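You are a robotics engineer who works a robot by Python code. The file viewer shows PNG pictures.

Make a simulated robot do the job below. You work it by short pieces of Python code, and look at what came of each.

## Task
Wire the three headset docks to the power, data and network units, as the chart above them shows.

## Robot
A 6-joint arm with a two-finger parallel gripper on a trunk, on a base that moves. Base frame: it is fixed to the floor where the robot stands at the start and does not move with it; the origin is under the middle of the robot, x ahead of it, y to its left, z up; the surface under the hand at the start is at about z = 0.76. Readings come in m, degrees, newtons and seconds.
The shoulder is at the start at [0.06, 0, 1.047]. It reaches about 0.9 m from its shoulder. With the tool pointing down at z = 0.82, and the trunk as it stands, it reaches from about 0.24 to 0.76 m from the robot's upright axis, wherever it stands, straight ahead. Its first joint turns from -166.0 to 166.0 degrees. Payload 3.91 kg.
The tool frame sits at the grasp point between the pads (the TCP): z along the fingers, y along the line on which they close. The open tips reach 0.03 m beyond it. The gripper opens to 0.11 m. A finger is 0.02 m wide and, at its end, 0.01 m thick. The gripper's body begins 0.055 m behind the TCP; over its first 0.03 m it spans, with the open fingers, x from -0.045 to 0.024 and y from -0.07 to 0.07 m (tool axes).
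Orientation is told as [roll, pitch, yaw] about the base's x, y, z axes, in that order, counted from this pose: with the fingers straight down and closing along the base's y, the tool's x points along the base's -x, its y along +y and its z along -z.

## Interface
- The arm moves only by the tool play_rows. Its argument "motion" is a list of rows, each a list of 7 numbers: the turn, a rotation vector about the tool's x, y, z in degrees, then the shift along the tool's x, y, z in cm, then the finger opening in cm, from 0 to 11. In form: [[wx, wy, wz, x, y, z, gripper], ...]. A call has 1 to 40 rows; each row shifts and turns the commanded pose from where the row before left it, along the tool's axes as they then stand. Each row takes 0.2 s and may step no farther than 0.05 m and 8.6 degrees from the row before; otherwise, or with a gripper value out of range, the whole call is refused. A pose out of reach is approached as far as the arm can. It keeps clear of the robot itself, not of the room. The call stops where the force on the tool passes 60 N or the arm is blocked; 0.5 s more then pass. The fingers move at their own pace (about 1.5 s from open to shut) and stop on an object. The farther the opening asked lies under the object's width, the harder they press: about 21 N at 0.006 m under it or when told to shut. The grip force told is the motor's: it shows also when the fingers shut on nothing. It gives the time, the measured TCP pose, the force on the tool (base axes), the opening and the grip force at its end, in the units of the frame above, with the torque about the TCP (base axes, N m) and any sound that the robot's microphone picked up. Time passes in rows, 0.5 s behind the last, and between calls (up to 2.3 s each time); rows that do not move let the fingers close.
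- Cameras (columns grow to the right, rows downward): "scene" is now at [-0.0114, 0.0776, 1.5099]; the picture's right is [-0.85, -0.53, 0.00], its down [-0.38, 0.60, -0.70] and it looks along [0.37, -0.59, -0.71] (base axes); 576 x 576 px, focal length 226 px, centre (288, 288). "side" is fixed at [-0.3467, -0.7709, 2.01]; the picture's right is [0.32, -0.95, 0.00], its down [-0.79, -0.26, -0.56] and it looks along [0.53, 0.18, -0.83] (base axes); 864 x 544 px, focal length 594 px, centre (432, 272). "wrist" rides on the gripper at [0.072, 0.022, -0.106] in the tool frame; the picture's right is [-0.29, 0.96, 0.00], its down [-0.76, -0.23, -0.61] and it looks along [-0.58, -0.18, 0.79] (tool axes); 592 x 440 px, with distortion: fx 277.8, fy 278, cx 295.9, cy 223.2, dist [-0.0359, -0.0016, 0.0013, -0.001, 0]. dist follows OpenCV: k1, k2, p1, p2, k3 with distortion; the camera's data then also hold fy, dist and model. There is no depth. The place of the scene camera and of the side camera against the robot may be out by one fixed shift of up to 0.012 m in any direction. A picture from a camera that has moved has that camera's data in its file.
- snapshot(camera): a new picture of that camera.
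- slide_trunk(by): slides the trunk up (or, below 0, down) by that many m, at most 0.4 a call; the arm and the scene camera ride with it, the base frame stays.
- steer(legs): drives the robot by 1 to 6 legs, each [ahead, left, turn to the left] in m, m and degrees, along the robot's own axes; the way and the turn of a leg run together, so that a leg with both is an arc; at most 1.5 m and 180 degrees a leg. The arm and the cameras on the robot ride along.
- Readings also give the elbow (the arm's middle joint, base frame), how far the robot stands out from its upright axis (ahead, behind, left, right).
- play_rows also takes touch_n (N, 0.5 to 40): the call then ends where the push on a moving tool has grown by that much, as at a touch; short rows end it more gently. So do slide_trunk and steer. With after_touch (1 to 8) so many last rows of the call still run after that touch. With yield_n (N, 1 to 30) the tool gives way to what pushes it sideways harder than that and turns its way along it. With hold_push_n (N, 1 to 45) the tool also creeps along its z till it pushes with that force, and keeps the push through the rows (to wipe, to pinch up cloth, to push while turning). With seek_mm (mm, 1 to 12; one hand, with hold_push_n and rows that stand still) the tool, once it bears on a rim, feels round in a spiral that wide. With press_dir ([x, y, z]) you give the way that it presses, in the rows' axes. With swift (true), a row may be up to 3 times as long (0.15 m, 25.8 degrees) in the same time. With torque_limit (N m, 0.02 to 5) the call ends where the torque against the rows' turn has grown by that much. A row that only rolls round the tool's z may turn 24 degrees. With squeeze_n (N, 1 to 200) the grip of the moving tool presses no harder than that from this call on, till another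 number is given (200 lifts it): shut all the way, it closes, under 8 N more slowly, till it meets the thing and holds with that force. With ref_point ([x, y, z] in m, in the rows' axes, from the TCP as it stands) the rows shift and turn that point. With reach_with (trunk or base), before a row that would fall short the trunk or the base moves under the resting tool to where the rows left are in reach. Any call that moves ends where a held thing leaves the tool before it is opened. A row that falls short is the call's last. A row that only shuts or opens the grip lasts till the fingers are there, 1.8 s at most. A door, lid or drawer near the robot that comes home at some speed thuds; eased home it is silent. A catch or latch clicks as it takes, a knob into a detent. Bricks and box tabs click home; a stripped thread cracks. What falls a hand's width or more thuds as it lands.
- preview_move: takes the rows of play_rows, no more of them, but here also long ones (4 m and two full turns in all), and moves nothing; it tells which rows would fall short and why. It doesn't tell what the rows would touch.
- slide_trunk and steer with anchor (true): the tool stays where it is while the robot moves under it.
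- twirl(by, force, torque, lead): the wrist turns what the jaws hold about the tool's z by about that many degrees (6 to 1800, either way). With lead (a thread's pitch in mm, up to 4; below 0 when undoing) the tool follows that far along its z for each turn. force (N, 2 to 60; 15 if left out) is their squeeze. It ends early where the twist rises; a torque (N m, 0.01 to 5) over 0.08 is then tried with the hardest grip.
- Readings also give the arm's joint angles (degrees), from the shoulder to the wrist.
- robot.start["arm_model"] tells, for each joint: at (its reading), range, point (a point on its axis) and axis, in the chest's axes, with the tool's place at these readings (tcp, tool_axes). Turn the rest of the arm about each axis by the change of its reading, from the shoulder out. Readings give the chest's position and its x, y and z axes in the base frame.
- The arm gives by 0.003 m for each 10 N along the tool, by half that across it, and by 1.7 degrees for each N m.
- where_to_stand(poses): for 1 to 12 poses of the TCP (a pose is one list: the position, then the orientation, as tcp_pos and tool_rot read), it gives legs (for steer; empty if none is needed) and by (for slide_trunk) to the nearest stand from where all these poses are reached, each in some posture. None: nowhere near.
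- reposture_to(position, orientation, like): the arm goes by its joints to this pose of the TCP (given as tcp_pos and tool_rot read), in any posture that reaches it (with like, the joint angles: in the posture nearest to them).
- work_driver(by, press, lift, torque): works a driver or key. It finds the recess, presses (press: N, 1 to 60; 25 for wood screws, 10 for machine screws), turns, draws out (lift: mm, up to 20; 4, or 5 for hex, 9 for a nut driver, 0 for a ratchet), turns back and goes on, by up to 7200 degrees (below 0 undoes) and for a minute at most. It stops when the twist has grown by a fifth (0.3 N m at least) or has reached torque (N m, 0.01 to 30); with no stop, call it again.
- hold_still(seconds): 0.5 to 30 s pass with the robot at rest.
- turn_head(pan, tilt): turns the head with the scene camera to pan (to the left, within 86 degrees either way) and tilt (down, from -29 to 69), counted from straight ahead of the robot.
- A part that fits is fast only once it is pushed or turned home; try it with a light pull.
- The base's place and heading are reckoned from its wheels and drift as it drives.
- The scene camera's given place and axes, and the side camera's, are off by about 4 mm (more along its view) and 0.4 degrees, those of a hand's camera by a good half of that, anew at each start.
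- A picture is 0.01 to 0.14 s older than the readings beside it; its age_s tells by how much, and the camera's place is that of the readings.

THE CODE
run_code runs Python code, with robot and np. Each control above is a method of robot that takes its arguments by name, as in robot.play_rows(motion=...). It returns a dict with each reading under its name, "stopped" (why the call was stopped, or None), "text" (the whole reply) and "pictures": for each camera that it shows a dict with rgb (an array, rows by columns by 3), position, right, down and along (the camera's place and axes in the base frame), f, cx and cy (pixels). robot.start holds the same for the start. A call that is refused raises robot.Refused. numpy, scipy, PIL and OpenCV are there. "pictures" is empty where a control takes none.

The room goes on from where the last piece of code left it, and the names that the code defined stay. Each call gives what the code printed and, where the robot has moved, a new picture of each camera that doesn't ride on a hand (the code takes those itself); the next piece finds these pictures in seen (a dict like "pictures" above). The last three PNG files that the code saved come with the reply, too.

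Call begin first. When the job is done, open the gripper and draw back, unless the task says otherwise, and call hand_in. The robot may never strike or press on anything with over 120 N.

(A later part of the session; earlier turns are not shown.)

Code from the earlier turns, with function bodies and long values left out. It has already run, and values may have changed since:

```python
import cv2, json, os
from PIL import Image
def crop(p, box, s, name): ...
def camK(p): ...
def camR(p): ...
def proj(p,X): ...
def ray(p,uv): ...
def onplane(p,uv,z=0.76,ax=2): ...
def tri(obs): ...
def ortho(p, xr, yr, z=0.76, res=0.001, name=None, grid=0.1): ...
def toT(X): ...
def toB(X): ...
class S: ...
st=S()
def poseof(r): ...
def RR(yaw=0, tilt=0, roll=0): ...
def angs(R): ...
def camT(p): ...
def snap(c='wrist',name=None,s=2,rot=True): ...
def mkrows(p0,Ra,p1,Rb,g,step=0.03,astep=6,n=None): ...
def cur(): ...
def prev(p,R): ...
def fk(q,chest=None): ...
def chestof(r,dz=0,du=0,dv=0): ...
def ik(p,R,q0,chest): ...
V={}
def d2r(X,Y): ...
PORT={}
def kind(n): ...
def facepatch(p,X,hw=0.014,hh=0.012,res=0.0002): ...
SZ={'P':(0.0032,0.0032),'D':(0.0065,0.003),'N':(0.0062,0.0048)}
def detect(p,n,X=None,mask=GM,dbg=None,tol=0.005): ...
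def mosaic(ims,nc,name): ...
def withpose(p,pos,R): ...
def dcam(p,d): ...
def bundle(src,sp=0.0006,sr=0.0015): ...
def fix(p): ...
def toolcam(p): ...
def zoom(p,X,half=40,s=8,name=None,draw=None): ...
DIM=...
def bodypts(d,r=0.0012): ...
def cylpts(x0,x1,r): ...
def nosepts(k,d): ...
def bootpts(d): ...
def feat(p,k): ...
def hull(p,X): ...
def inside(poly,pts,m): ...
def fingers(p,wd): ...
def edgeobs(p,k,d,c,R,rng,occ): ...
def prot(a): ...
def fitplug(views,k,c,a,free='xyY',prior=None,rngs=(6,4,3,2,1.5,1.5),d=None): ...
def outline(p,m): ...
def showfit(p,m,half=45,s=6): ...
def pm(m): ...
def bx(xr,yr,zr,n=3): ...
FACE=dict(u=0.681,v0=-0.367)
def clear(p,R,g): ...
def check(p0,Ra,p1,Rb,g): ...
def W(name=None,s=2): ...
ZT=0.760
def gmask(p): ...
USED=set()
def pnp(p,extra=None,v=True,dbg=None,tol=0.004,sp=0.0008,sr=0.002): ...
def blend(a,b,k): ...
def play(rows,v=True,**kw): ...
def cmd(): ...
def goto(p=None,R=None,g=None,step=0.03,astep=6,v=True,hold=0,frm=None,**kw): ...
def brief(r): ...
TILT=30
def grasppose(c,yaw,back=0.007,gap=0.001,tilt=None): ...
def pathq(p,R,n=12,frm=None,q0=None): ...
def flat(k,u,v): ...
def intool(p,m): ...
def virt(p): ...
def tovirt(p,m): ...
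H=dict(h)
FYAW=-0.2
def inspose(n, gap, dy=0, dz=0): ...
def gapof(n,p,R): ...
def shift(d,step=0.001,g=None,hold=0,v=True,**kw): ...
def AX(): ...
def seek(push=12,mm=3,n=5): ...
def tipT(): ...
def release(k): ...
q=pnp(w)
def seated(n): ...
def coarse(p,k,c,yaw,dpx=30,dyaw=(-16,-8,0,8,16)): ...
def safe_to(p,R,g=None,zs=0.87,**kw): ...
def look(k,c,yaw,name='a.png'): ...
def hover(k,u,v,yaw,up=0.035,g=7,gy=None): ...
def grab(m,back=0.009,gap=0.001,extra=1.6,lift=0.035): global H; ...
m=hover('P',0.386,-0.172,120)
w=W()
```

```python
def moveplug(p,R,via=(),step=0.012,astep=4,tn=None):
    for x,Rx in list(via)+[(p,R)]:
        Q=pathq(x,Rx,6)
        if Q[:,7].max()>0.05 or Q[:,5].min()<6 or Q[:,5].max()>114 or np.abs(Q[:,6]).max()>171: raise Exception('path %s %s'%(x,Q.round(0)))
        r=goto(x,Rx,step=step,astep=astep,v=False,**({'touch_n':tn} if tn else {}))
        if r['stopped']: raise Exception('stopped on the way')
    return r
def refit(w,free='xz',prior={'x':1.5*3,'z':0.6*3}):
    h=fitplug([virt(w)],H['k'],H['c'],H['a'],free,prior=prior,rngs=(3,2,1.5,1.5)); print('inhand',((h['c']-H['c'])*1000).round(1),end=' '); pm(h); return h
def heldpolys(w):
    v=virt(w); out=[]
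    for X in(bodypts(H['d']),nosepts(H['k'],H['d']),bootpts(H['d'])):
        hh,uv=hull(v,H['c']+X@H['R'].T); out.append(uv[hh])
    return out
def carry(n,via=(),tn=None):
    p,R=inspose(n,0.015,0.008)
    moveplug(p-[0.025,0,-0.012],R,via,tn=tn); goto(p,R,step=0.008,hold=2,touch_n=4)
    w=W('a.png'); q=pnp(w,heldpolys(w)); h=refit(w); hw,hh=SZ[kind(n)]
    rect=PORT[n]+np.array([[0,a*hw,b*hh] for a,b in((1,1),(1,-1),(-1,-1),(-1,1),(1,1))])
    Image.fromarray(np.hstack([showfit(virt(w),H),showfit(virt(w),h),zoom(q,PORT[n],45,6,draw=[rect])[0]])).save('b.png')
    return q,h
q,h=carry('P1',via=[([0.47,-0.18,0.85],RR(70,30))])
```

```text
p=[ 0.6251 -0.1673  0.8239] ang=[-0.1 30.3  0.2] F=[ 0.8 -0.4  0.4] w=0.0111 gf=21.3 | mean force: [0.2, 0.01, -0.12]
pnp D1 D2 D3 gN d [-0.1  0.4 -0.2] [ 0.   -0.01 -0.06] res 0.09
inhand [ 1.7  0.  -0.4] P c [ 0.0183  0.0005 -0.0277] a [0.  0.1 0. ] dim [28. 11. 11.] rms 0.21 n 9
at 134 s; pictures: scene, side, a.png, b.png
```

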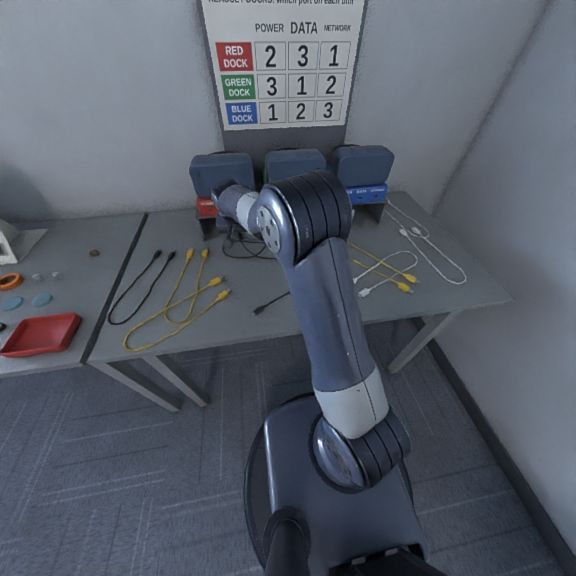

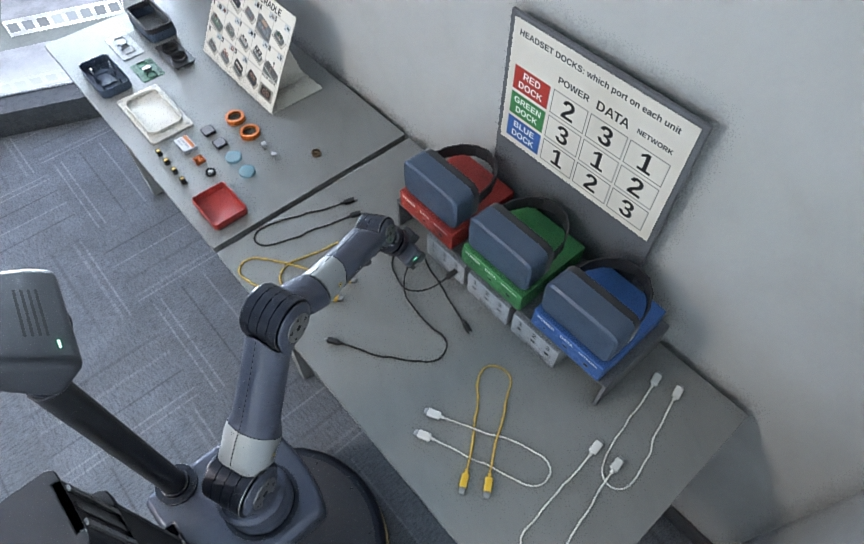

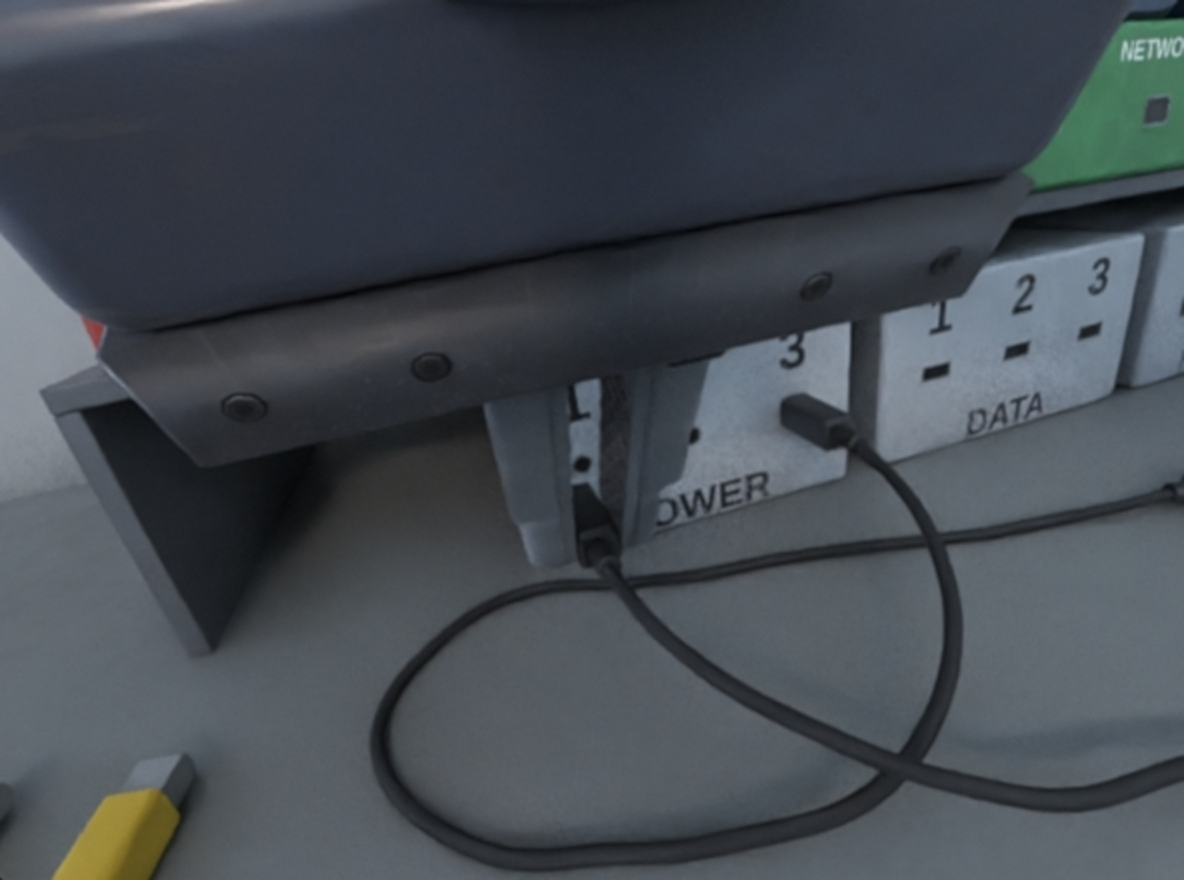

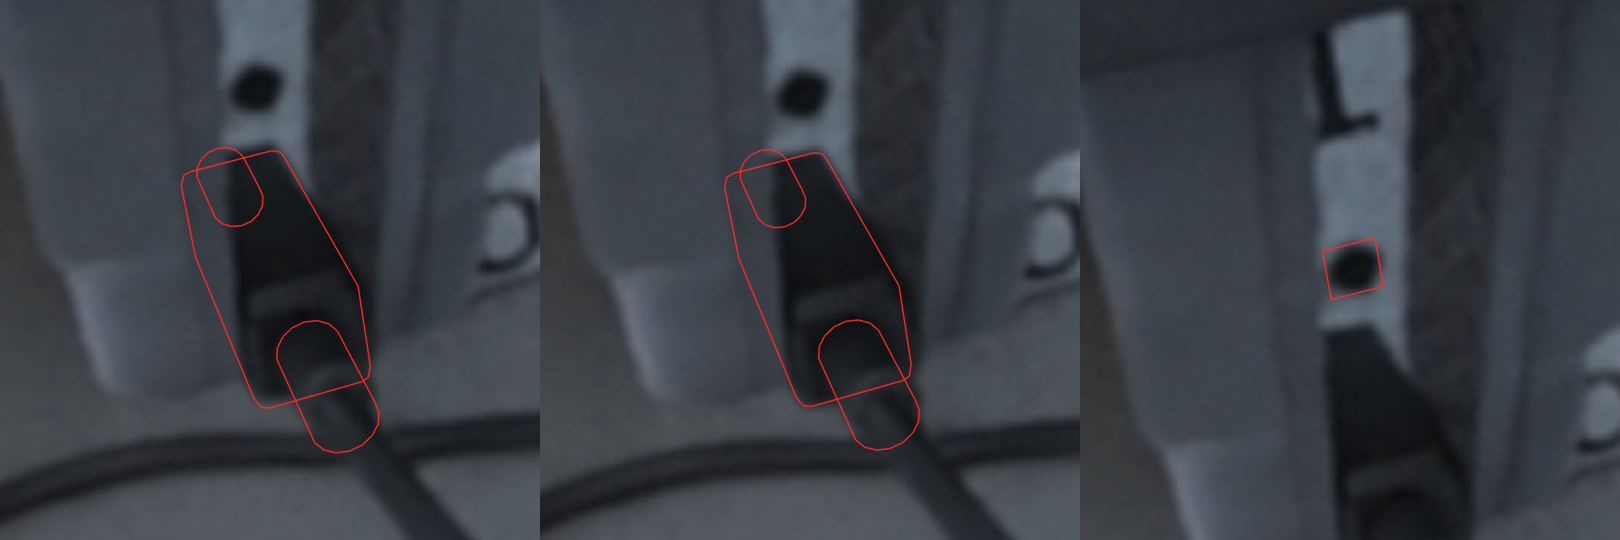

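```python
H['c']=np.array([0.018,0.0005,-0.0274])
def vis(v=False):
    w=W(); return pnp(w,heldpolys(w),v=v)
def align(n,q,gap=0.003):
    p,R=inspose(n,gap); goto(p,R,step=0.005,hold=1,frm=(q['tcp'],q['R']),v=False)
    for i in range(2):
        q=vis(); e=gapof(n,q['tcp'],q['R']); print('align',e,angs(q['R']).round(1),len(q.get('seen',[])))
        if max(abs(e[1]),abs(e[2]))<0.35 and i: break
        st.cmd=(q['tcp'],q['R']); b=blend(st.cmd,(p,R),1 if i==0 else 0.6); goto(b[0],b[1],hold=1,v=False)
def state(n,name='a.png'):
    w=W(name); q=pnp(w,heldpolys(w),v=False); e=gapof(n,q['tcp'],q['R']); print('tip in port',e,angs(q['R']).round(1))
    if name: Image.fromarray(np.hstack([showfit(virt(w),H),zoom(virt(w),H['c'],45,6)[0]])).save('b.png')
    return e
align('P1',q)
r=shift(AX()*0.014,touch_n=4); state('P1',None)
r=shift(AX()*0.012,step=0.0007,touch_n=9); state('P1')
```

```text
align [-3.5  0.7  0.5] [-0.1 30.2  0.3] 3
align [-2.5  0.1  0.1] [-0.2 30.1 -0.3] 3
p=[ 0.645  -0.1761  0.8255] ang=[-0.1 29.9 -0.3] F=[ 0.4  0.3 -0.2] w=0.0111 gf=20.6 | stopped in row 11: the force on the tool changed by as much as was asked; the commanded pose now lies on the row's line, as far along as the tool got
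tip in port [ 4.9 -0.4  0. ] [-0.1 29.9 -0.4]
p=[ 0.6469 -0.1748  0.8246] ang=[-0.1 29.5 -0.5] F=[-2.   0.7 -0.9] w=0.0111 gf=21.3 | stopped in row 10: the force on the tool changed by as much as was asked; the commanded pose now lies on the row's line, as far along as the tool got
tip in port [ 8.5 -1.2 -0.8] [-0.2 29.3 -0.6]
at 141 s; pictures: scene, side, a.png, b.png
```

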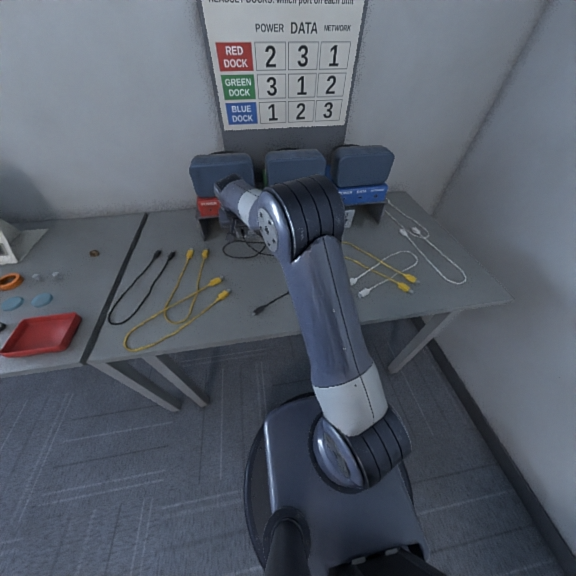

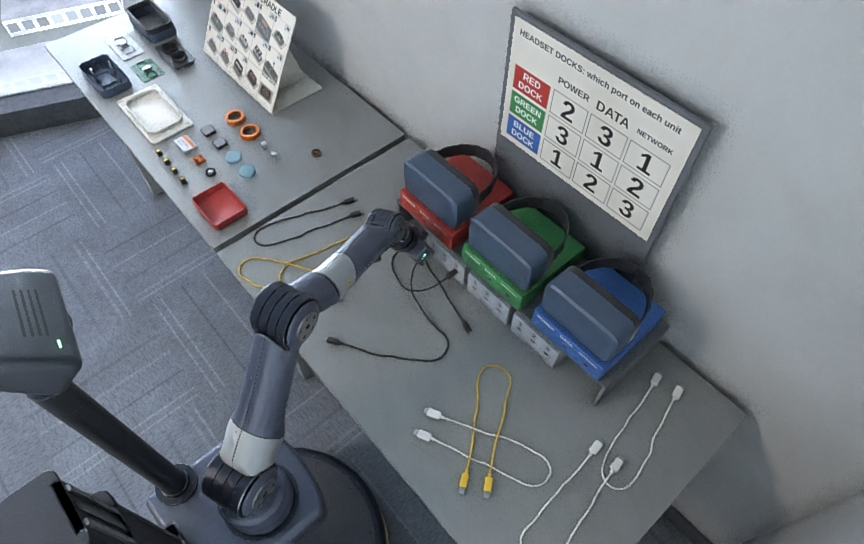

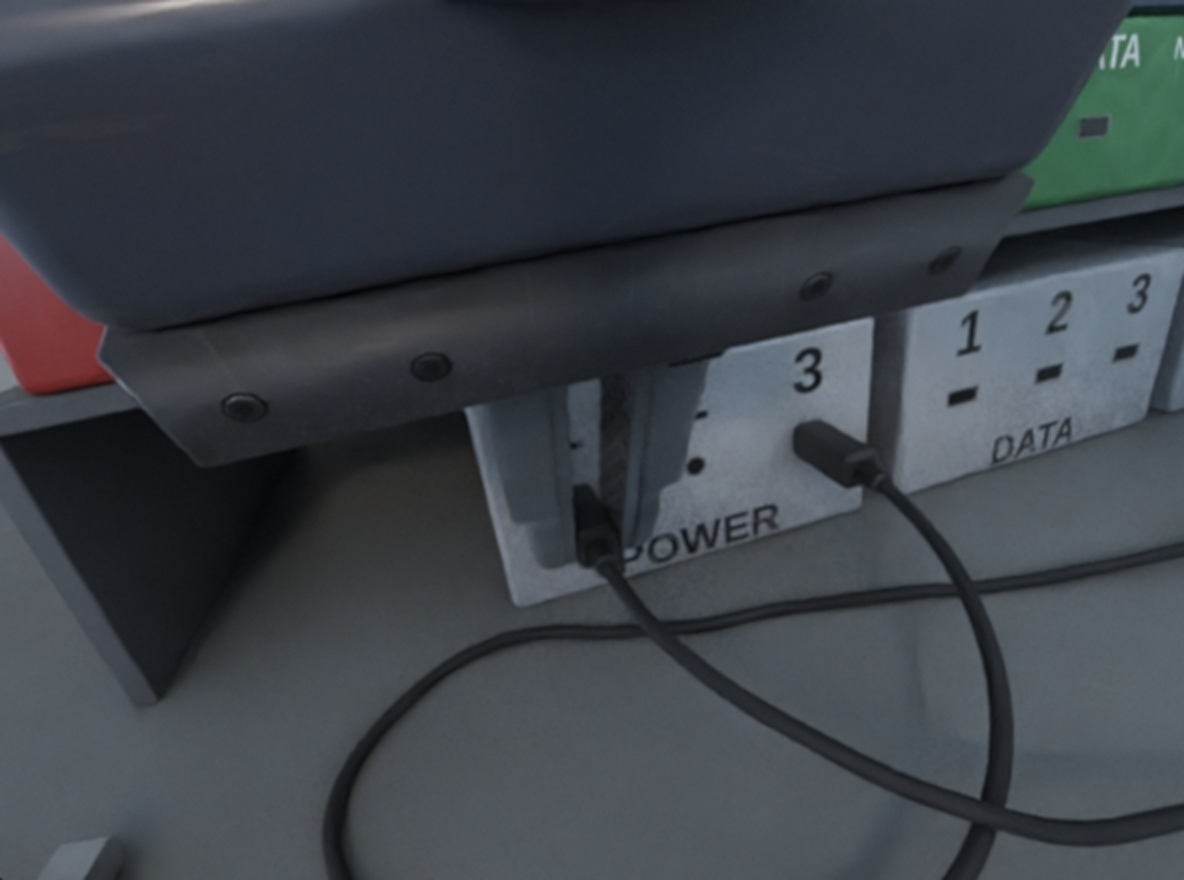

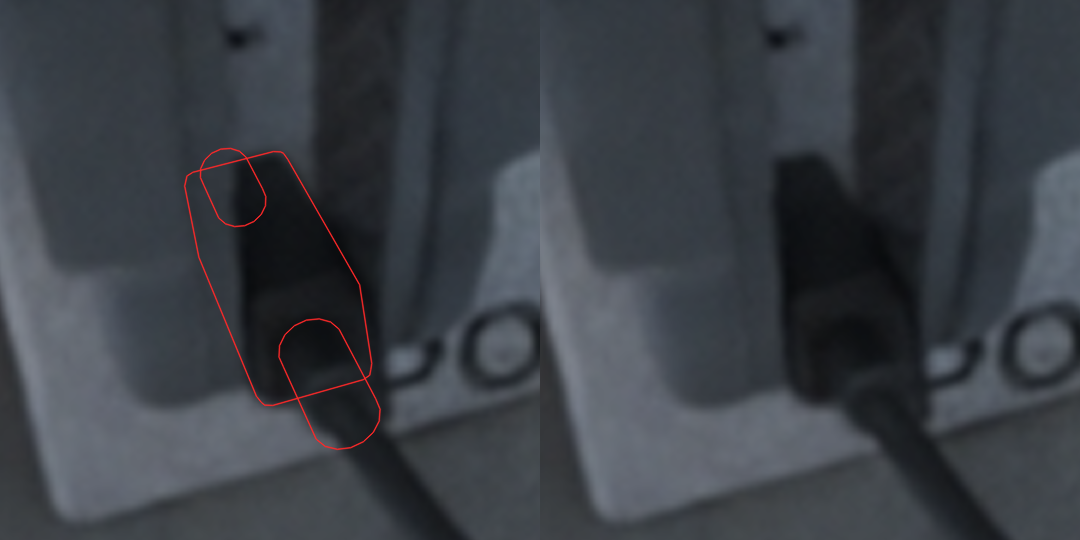

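```python
r=shift(AX()*0.009,step=0.0007,touch_n=14); state('P1')
```

```text
p=[ 0.6516 -0.1755  0.8265] ang=[-0.  29.2 -0.4] F=[-3.4  0.6  0.2] w=0.0111 gf=21.3 | heard: snap | stopped in row 13: the force on the tool changed by as much as was asked; the commanded pose now lies on the row's line, as far along as the tool got
tip in port [12.6 -1.2 -1. ] [-0.1 28.8 -0.6]
at 144 s; pictures: scene, side, a.png, b.png
```

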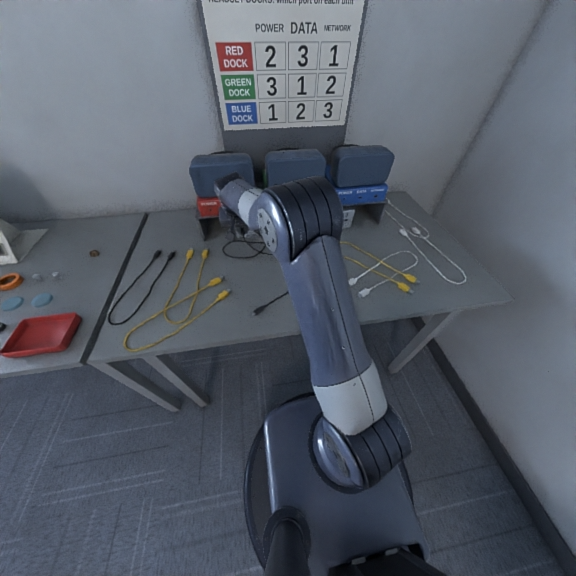

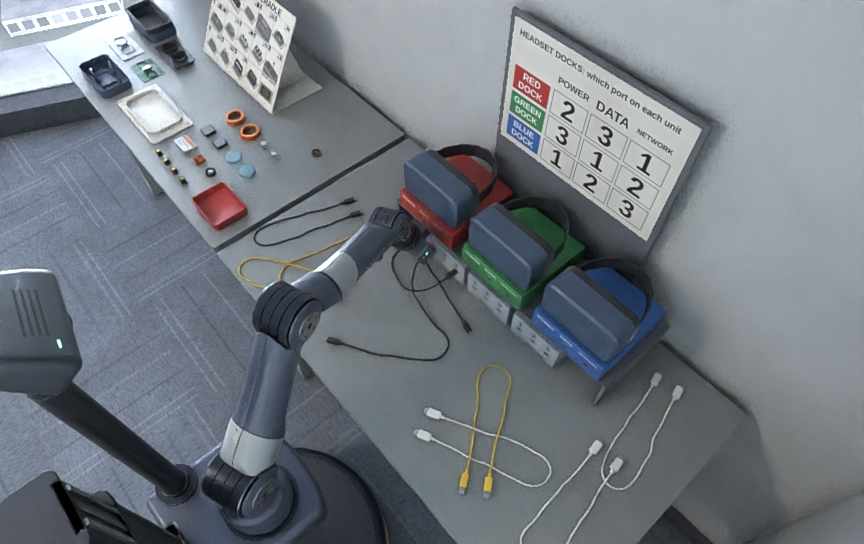

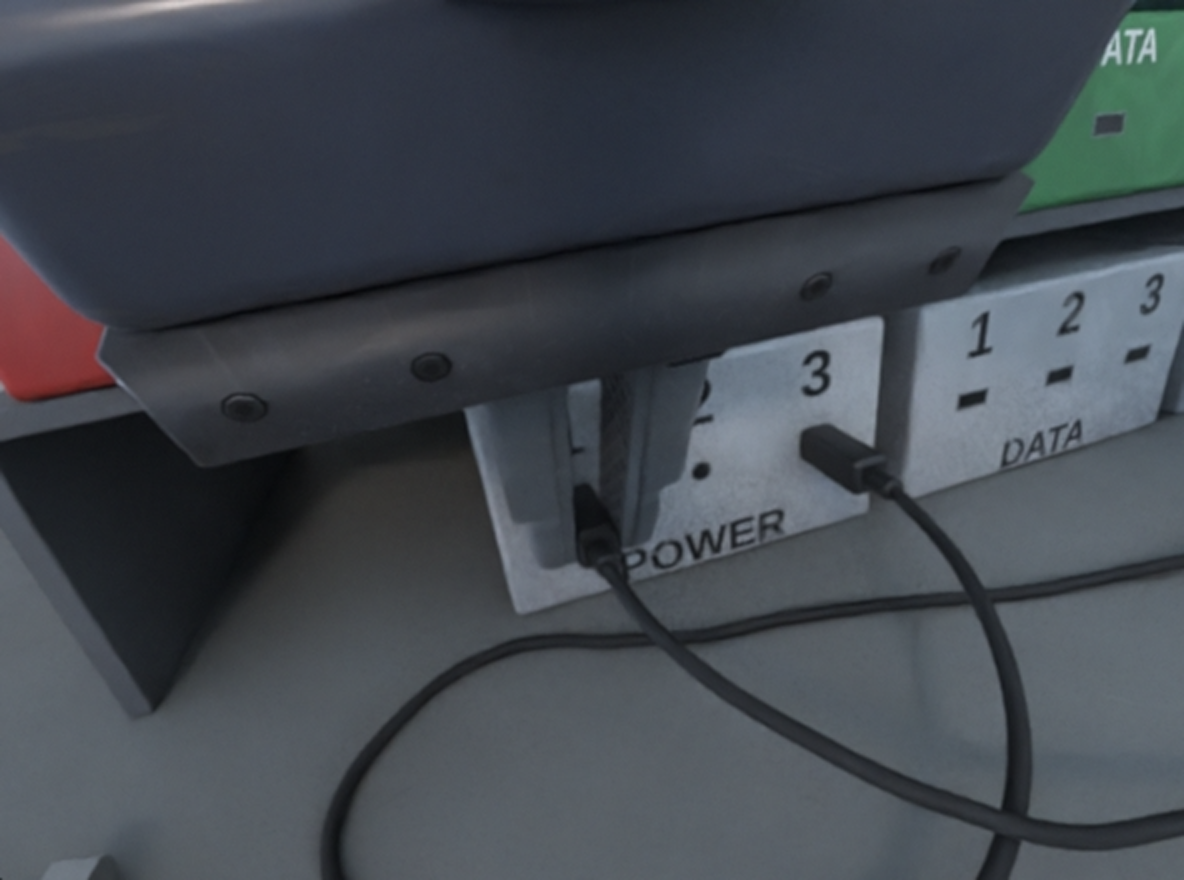

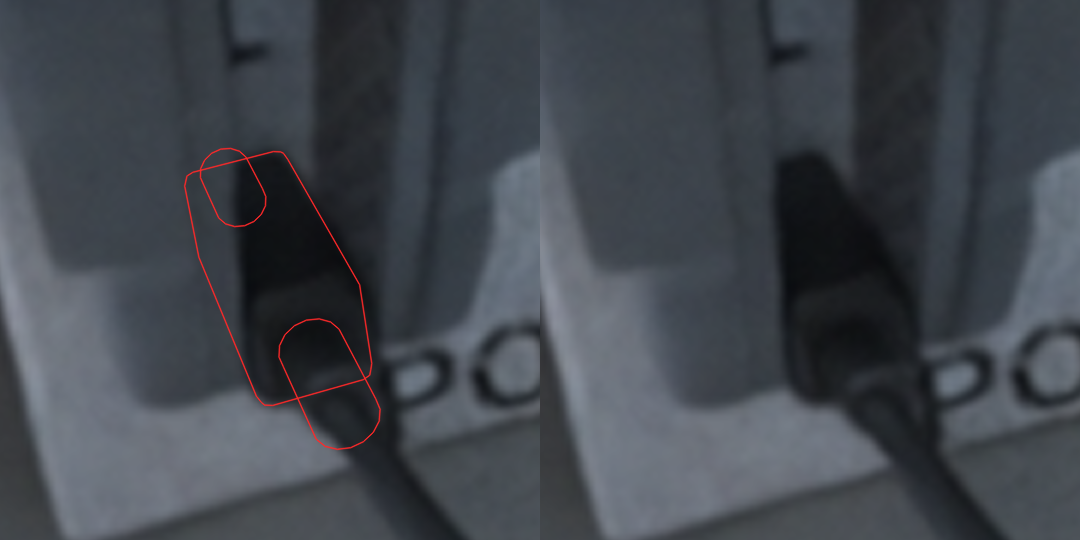

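```python
def pulltest():
    a=vis(); r=shift(-AX()*0.005,step=0.0005,touch_n=3,v=False); b=vis()
    print('pull: stopped',bool(r['stopped']),'moved mm',((b['tcp']-a['tcp'])*1000).round(1)); return bool(r['stopped'])
def verify(n,yaw=None):
    X=PORT[n]; yaw=yaw if yaw is not None else (-35 if X[1]>FACE['v0']-0.1 else 35)
    p0,Ra=cmd(); goto([X[0]-0.085,p0[1],X[2]+0.06],Ra,v=False)
    goto([X[0]-0.075,X[1]-np.sign(yaw)*0.015,X[2]+0.06],RR(yaw,30),g=11,hold=1,v=False); w=W('a.png'); q=pnp(w)
    s=seated(n); m=fitplug([q],s['k'],s['c'],s['a'],'xzP',rngs=(3,2,1.5)); print(n,'off seat mm',((m['c']-s['c'])*1000).round(1),'pitch %.1f'%m['a'][1],m['n'])
    Image.fromarray(np.hstack([showfit(q,s),zoom(q,s['c'],45,6)[0]])).save('b.png')
def finish(n,yaw=None):
    assert pulltest()
    release(kind(n)); USED.add(n); verify(n,yaw)
finish('P1')
```

```text
p=[ 0.6512 -0.1754  0.826 ] ang=[-0.3 30.1 -0.4] F=[ 0.8  0.  -0.7] w=0.0111 gf=20.9 | stopped in row 7: the force on the tool changed by as much as was asked; the commanded pose now lies on the row's line, as far along as the tool got
pull: stopped True moved mm [-0.2  0.1 -0.7]
p=[ 0.6393 -0.1756  0.8601] ang=[-0.3 29.9 -0.6] F=[ 0.1 -0.4 -0.1] w=0.0210 gf=0.1
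pnp P2 D1 D2 d [-0.8 -0.1  0.1] [ 0.01  0.01 -0.16] res 0.26
P1 off seat mm [0.8 0.  0.8] pitch 1.6 63
at 152 s; pictures: scene, side, a.png, b.png
```

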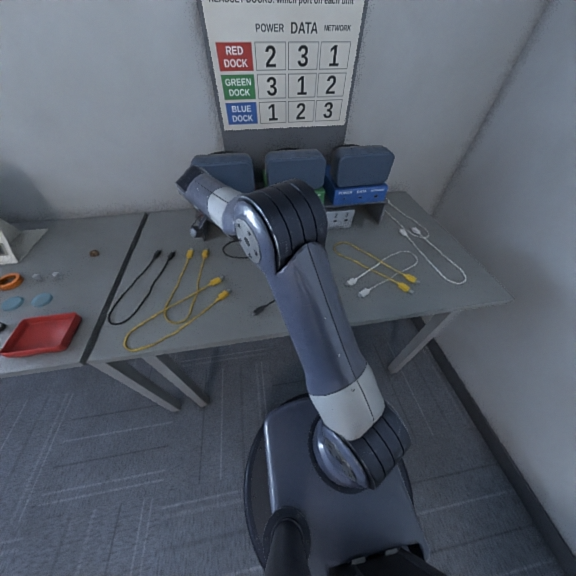

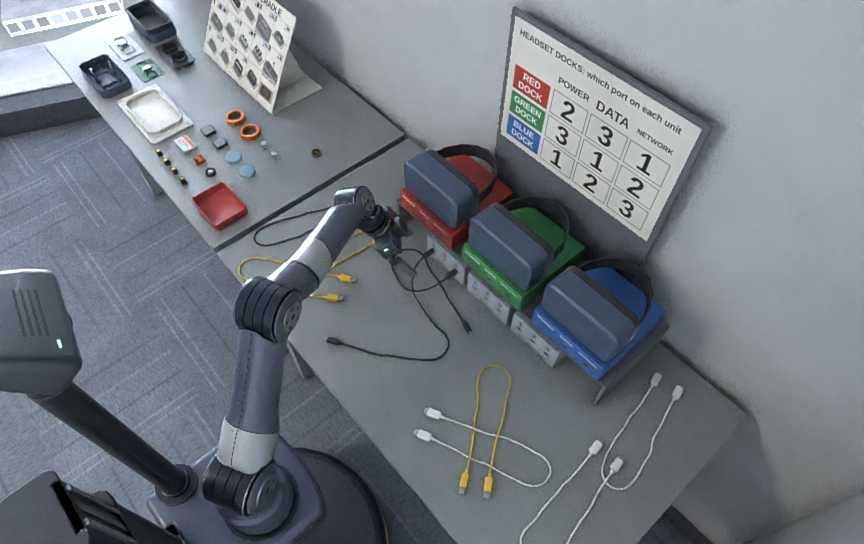

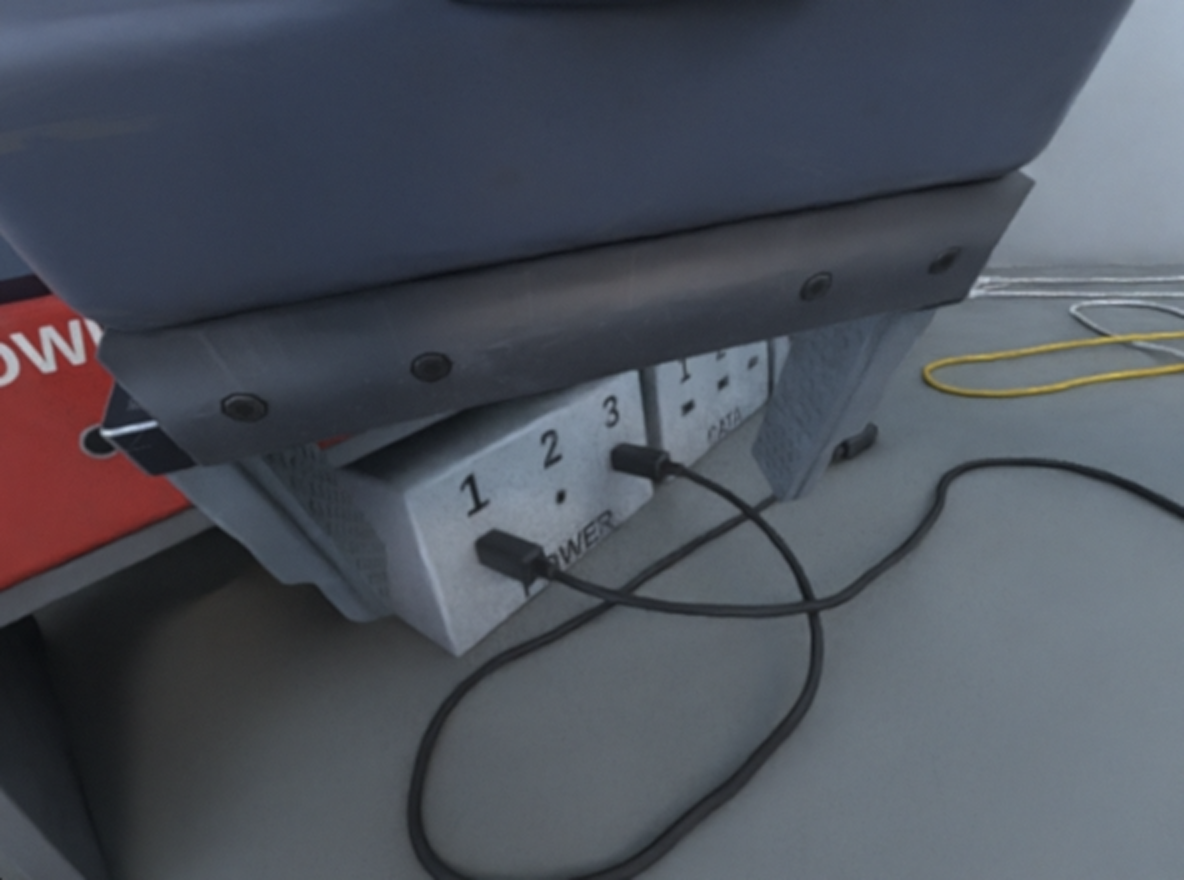

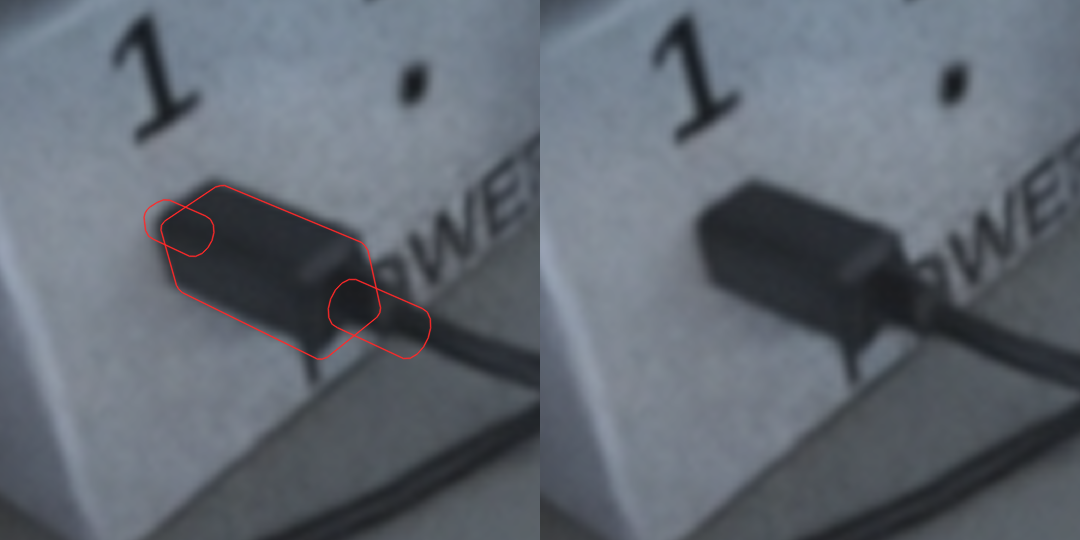

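```python
m=hover('P',0.607,-0.382,-105,gy=-70,up=0.04)
gp,gR=grasppose(m['c'],-70,0.004); print(clear(gp,gR,4))
```

```text
P c [ 0.6073 -0.3812  0.7655] a [-104.2    0.     0. ] dim [28. 11. 11.] rms 0.28 n 80
[0.0119 0.0636 0.2409 0.0363 0.001  0.2653]
at 157 s; pictures: scene, side, a.png, b.png
```

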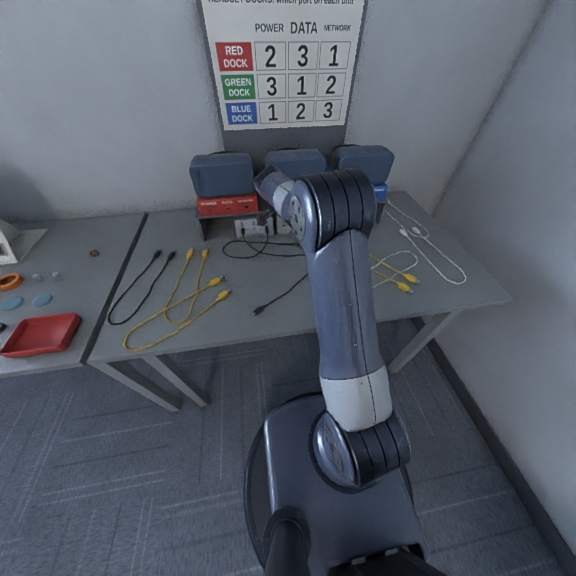

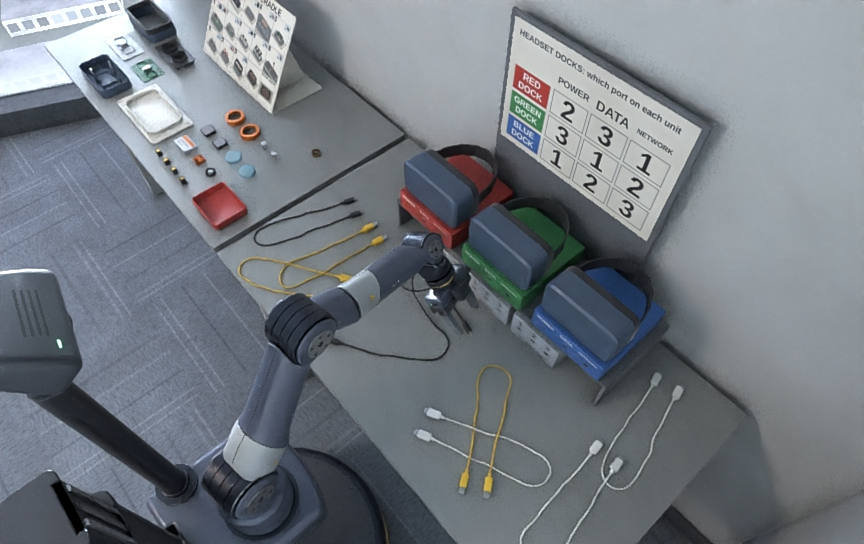

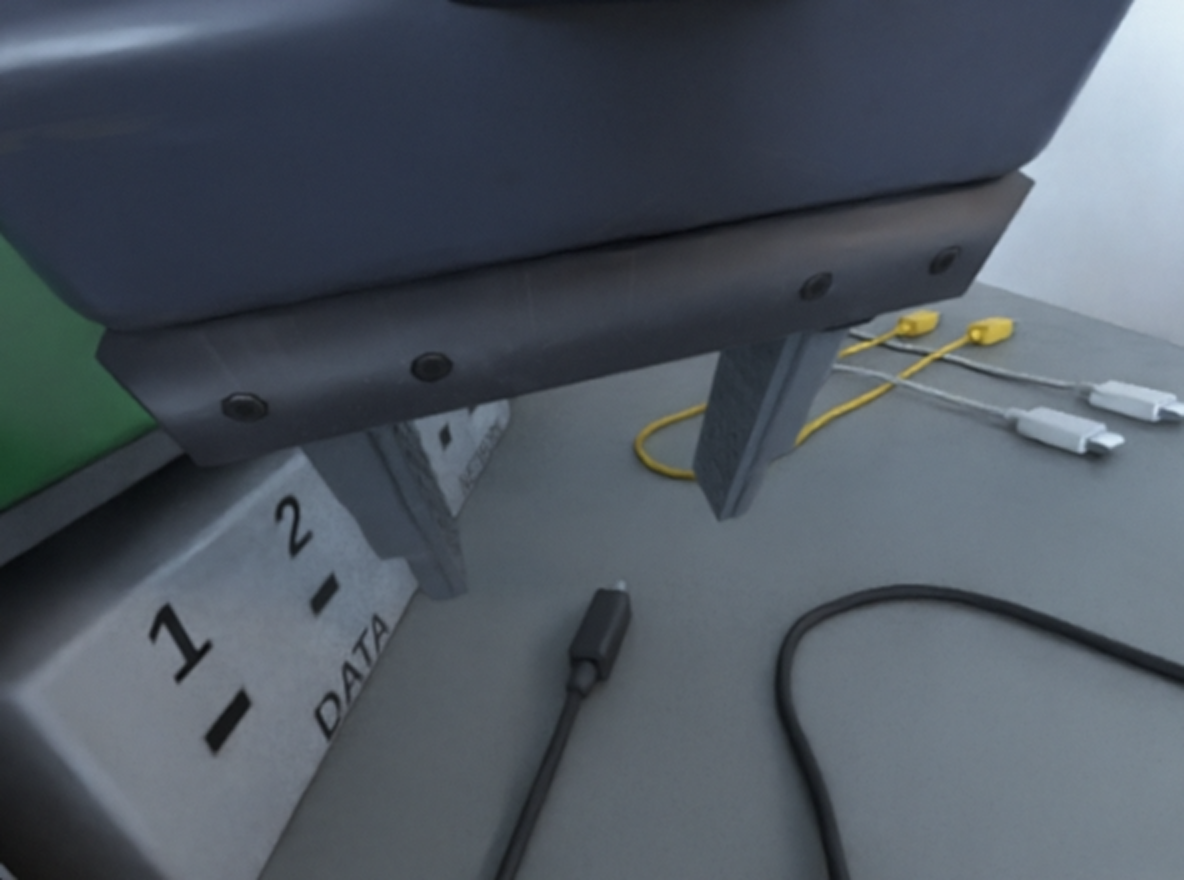

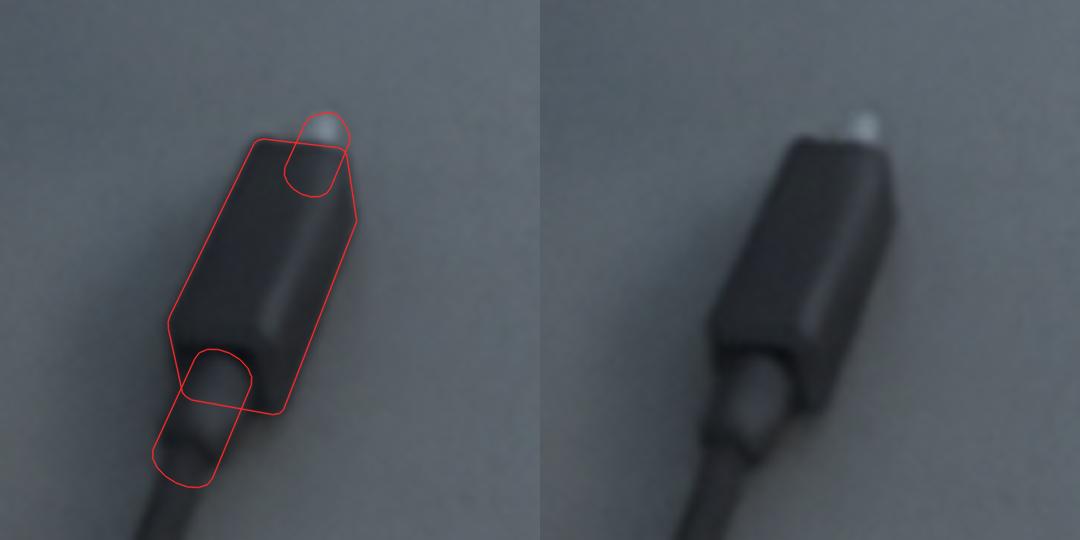

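```python
goto(gp+[0,0,0.015],gR,g=4.2,hold=2,v=False); goto(gp,gR,step=0.002,touch_n=3)
play([[0,0,0,0,0,0,0]]*3)
H=dict(k='P',d=DIM['P'],c=np.array([0.0103,0.0005,-0.0265]),a=np.zeros(3),R=np.eye(3),rms=0,n=0)
goto(gp+[-0.005,0,0.02],gR,step=0.008); w=W(); Image.fromarray(showfit(virt(w),H)).save('b.png')
def holdpose(u,v,yaw,dz=0):
    R=RR(yaw,TILT); Rv=R@RR(0,TILT).T
    return np.array([u,v,ZT+H['d']['H']/2+dz])-Rv@H['c'],R
def place(u,v,yaw,via=(),tn=3.5):
    p,R=holdpose(u,v,yaw); moveplug(p+[0,0,0.012],R,via,tn=tn)
    goto(p-[0,0,0.0005],R,step=0.002,touch_n=2.5,v=False)
    play([[0,0,0,0,0,0,H['d']['W']*100+1.6]]*2,v=False); goto(p+[0,0,0.04],R,step=0.01,g=H['d']['W']*100+1.6); play([[0,0,0,0,0,0,7]],v=False); return W('a.png')
w=place(0.345,-0.37,-135,via=[holdpose(0.52,-0.40,-110,0.03),holdpose(0.42,-0.39,-135,0.03)])
```

```text
p=[ 0.6036 -0.3705  0.7925] ang=[-70.   29.9   0. ] F=[-0.4  0.8 -0.7] w=0.0417 gf=0.1
p=[ 0.6043 -0.372   0.7917] ang=[-69.9  29.9  -0.1] F=[ 0.2 -0.3  0.6] w=0.0107 gf=20.9 | mean force: [0.07, -0.14, 0.0]
p=[ 0.5983 -0.3705  0.8127] ang=[-69.9  29.9   0. ] F=[-0.4 -0.1  0.2] w=0.0107 gf=20.7
p=[ 0.351  -0.3618  0.7915] ang=[-134.9   29.9   -0.2] F=[ 0.4 -0.   0.3] w=0.0107 gf=21.4 | stopped in row 7: the force on the tool changed by as much as was asked; the commanded pose now lies on the row's line, as far along as the tool got
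p=[ 0.3522 -0.3621  0.8341] ang=[-135.5   30.1    0. ] F=[0.5 0.3 0.6] w=0.0269 gf=0.0
at 179 s; pictures: scene, side, b.png, a.png
```

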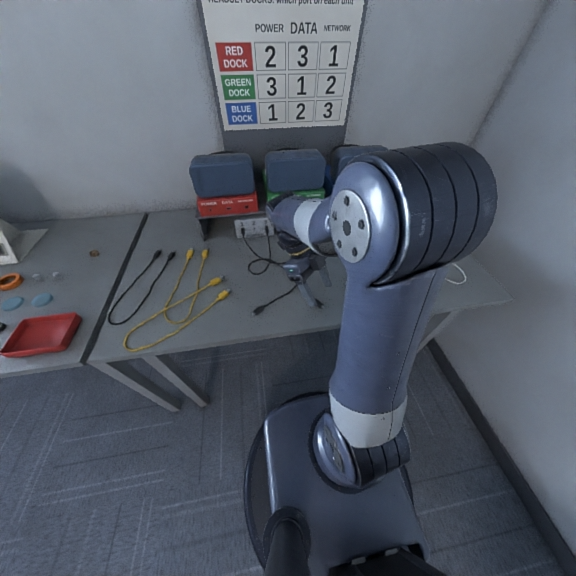

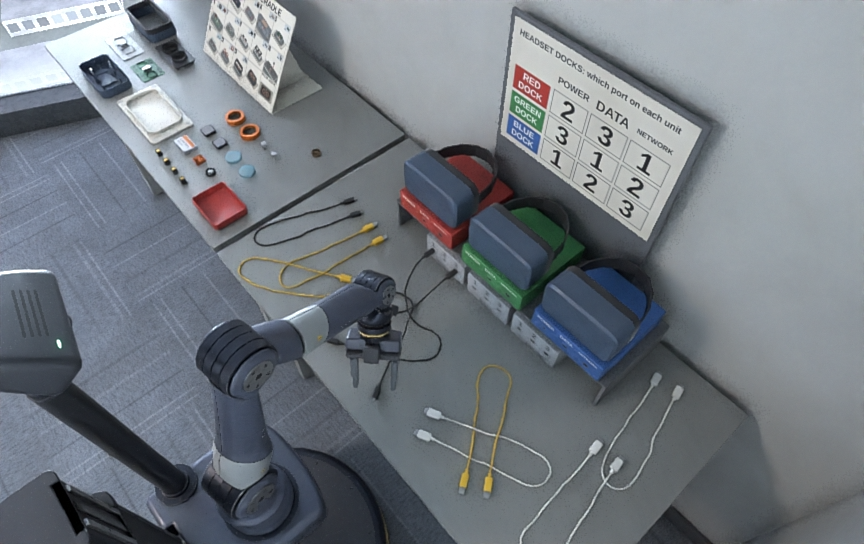

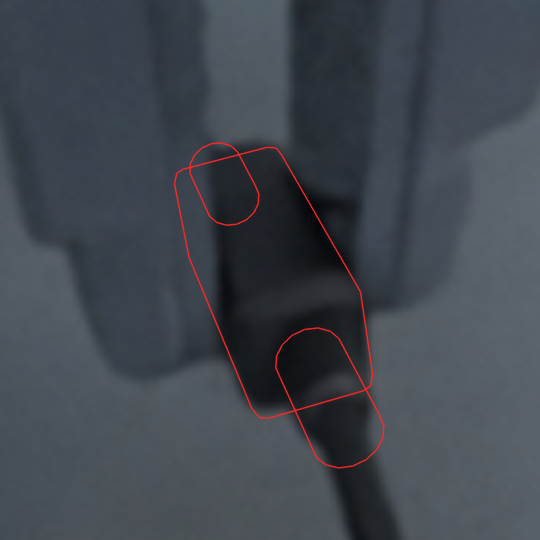

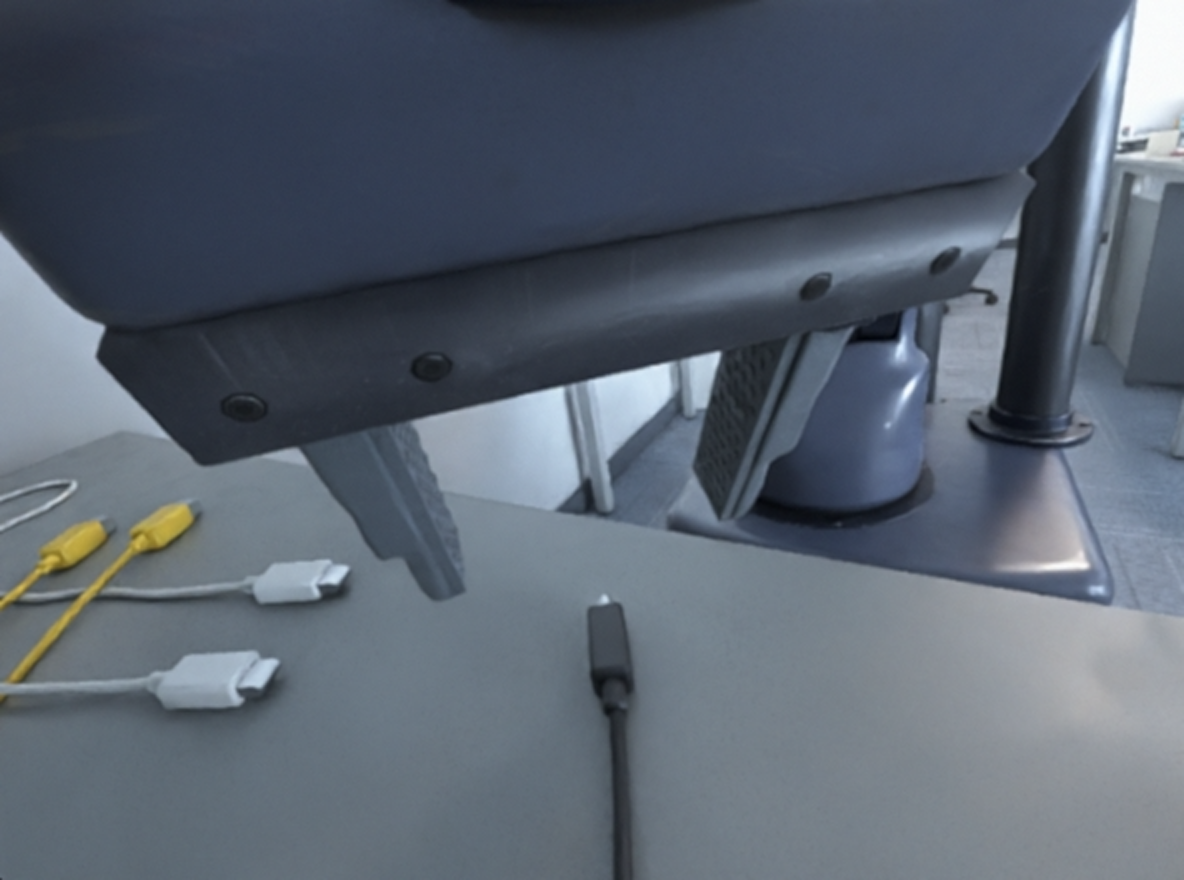

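```python
V['w0']=w
goto([0.40,-0.45,0.87],RR(-110,10),g=11,v=False)
goto([0.42,-0.62,0.86],RR(-90,0),hold=1); V['w1']=W('a.png')
goto([0.43,-0.53,0.85],RR(-10,5),hold=1); V['w2']=W('b.png')
DIM['D'].update(H=0.009)
ims=[]
for c0 in ([0.397,-0.49],[0.35,-0.51]):
    c,y=coarse(V['w2'],'D',flat('D',*c0),120)
    vs=[V['w0'],V['w1'],V['w2']]
    m=fitplug(vs,'D',c,[y,0,0],'xyzYPRLWH');pm(m); ims+=[showfit(p,m) for p in vs]
mosaic(ims,3,'c.png')
```

```text
p=[ 0.4192 -0.6205  0.8598] ang=[-89.8   0.1   0.2] F=[ 0.5 -0.1 -0.3] w=0.1100 gf=0.1
p=[ 0.4307 -0.5308  0.8501] ang=[-9.8  5.2 -0.1] F=[ 0.5 -0.3  0.1] w=0.1100 gf=0.0
D c [ 0.4085 -0.4915  0.7633] a [117.3   0.9   9. ] dim [27.0522 17.5502  7.3453] rms 0.47 n 148
D c [ 0.3621 -0.5126  0.7645] a [116.5   0.5 -24.6] dim [26.2311 17.2952 13.3406] rms 0.65 n 133
at 185 s; pictures: scene, side, a.png, b.png, c.png
```

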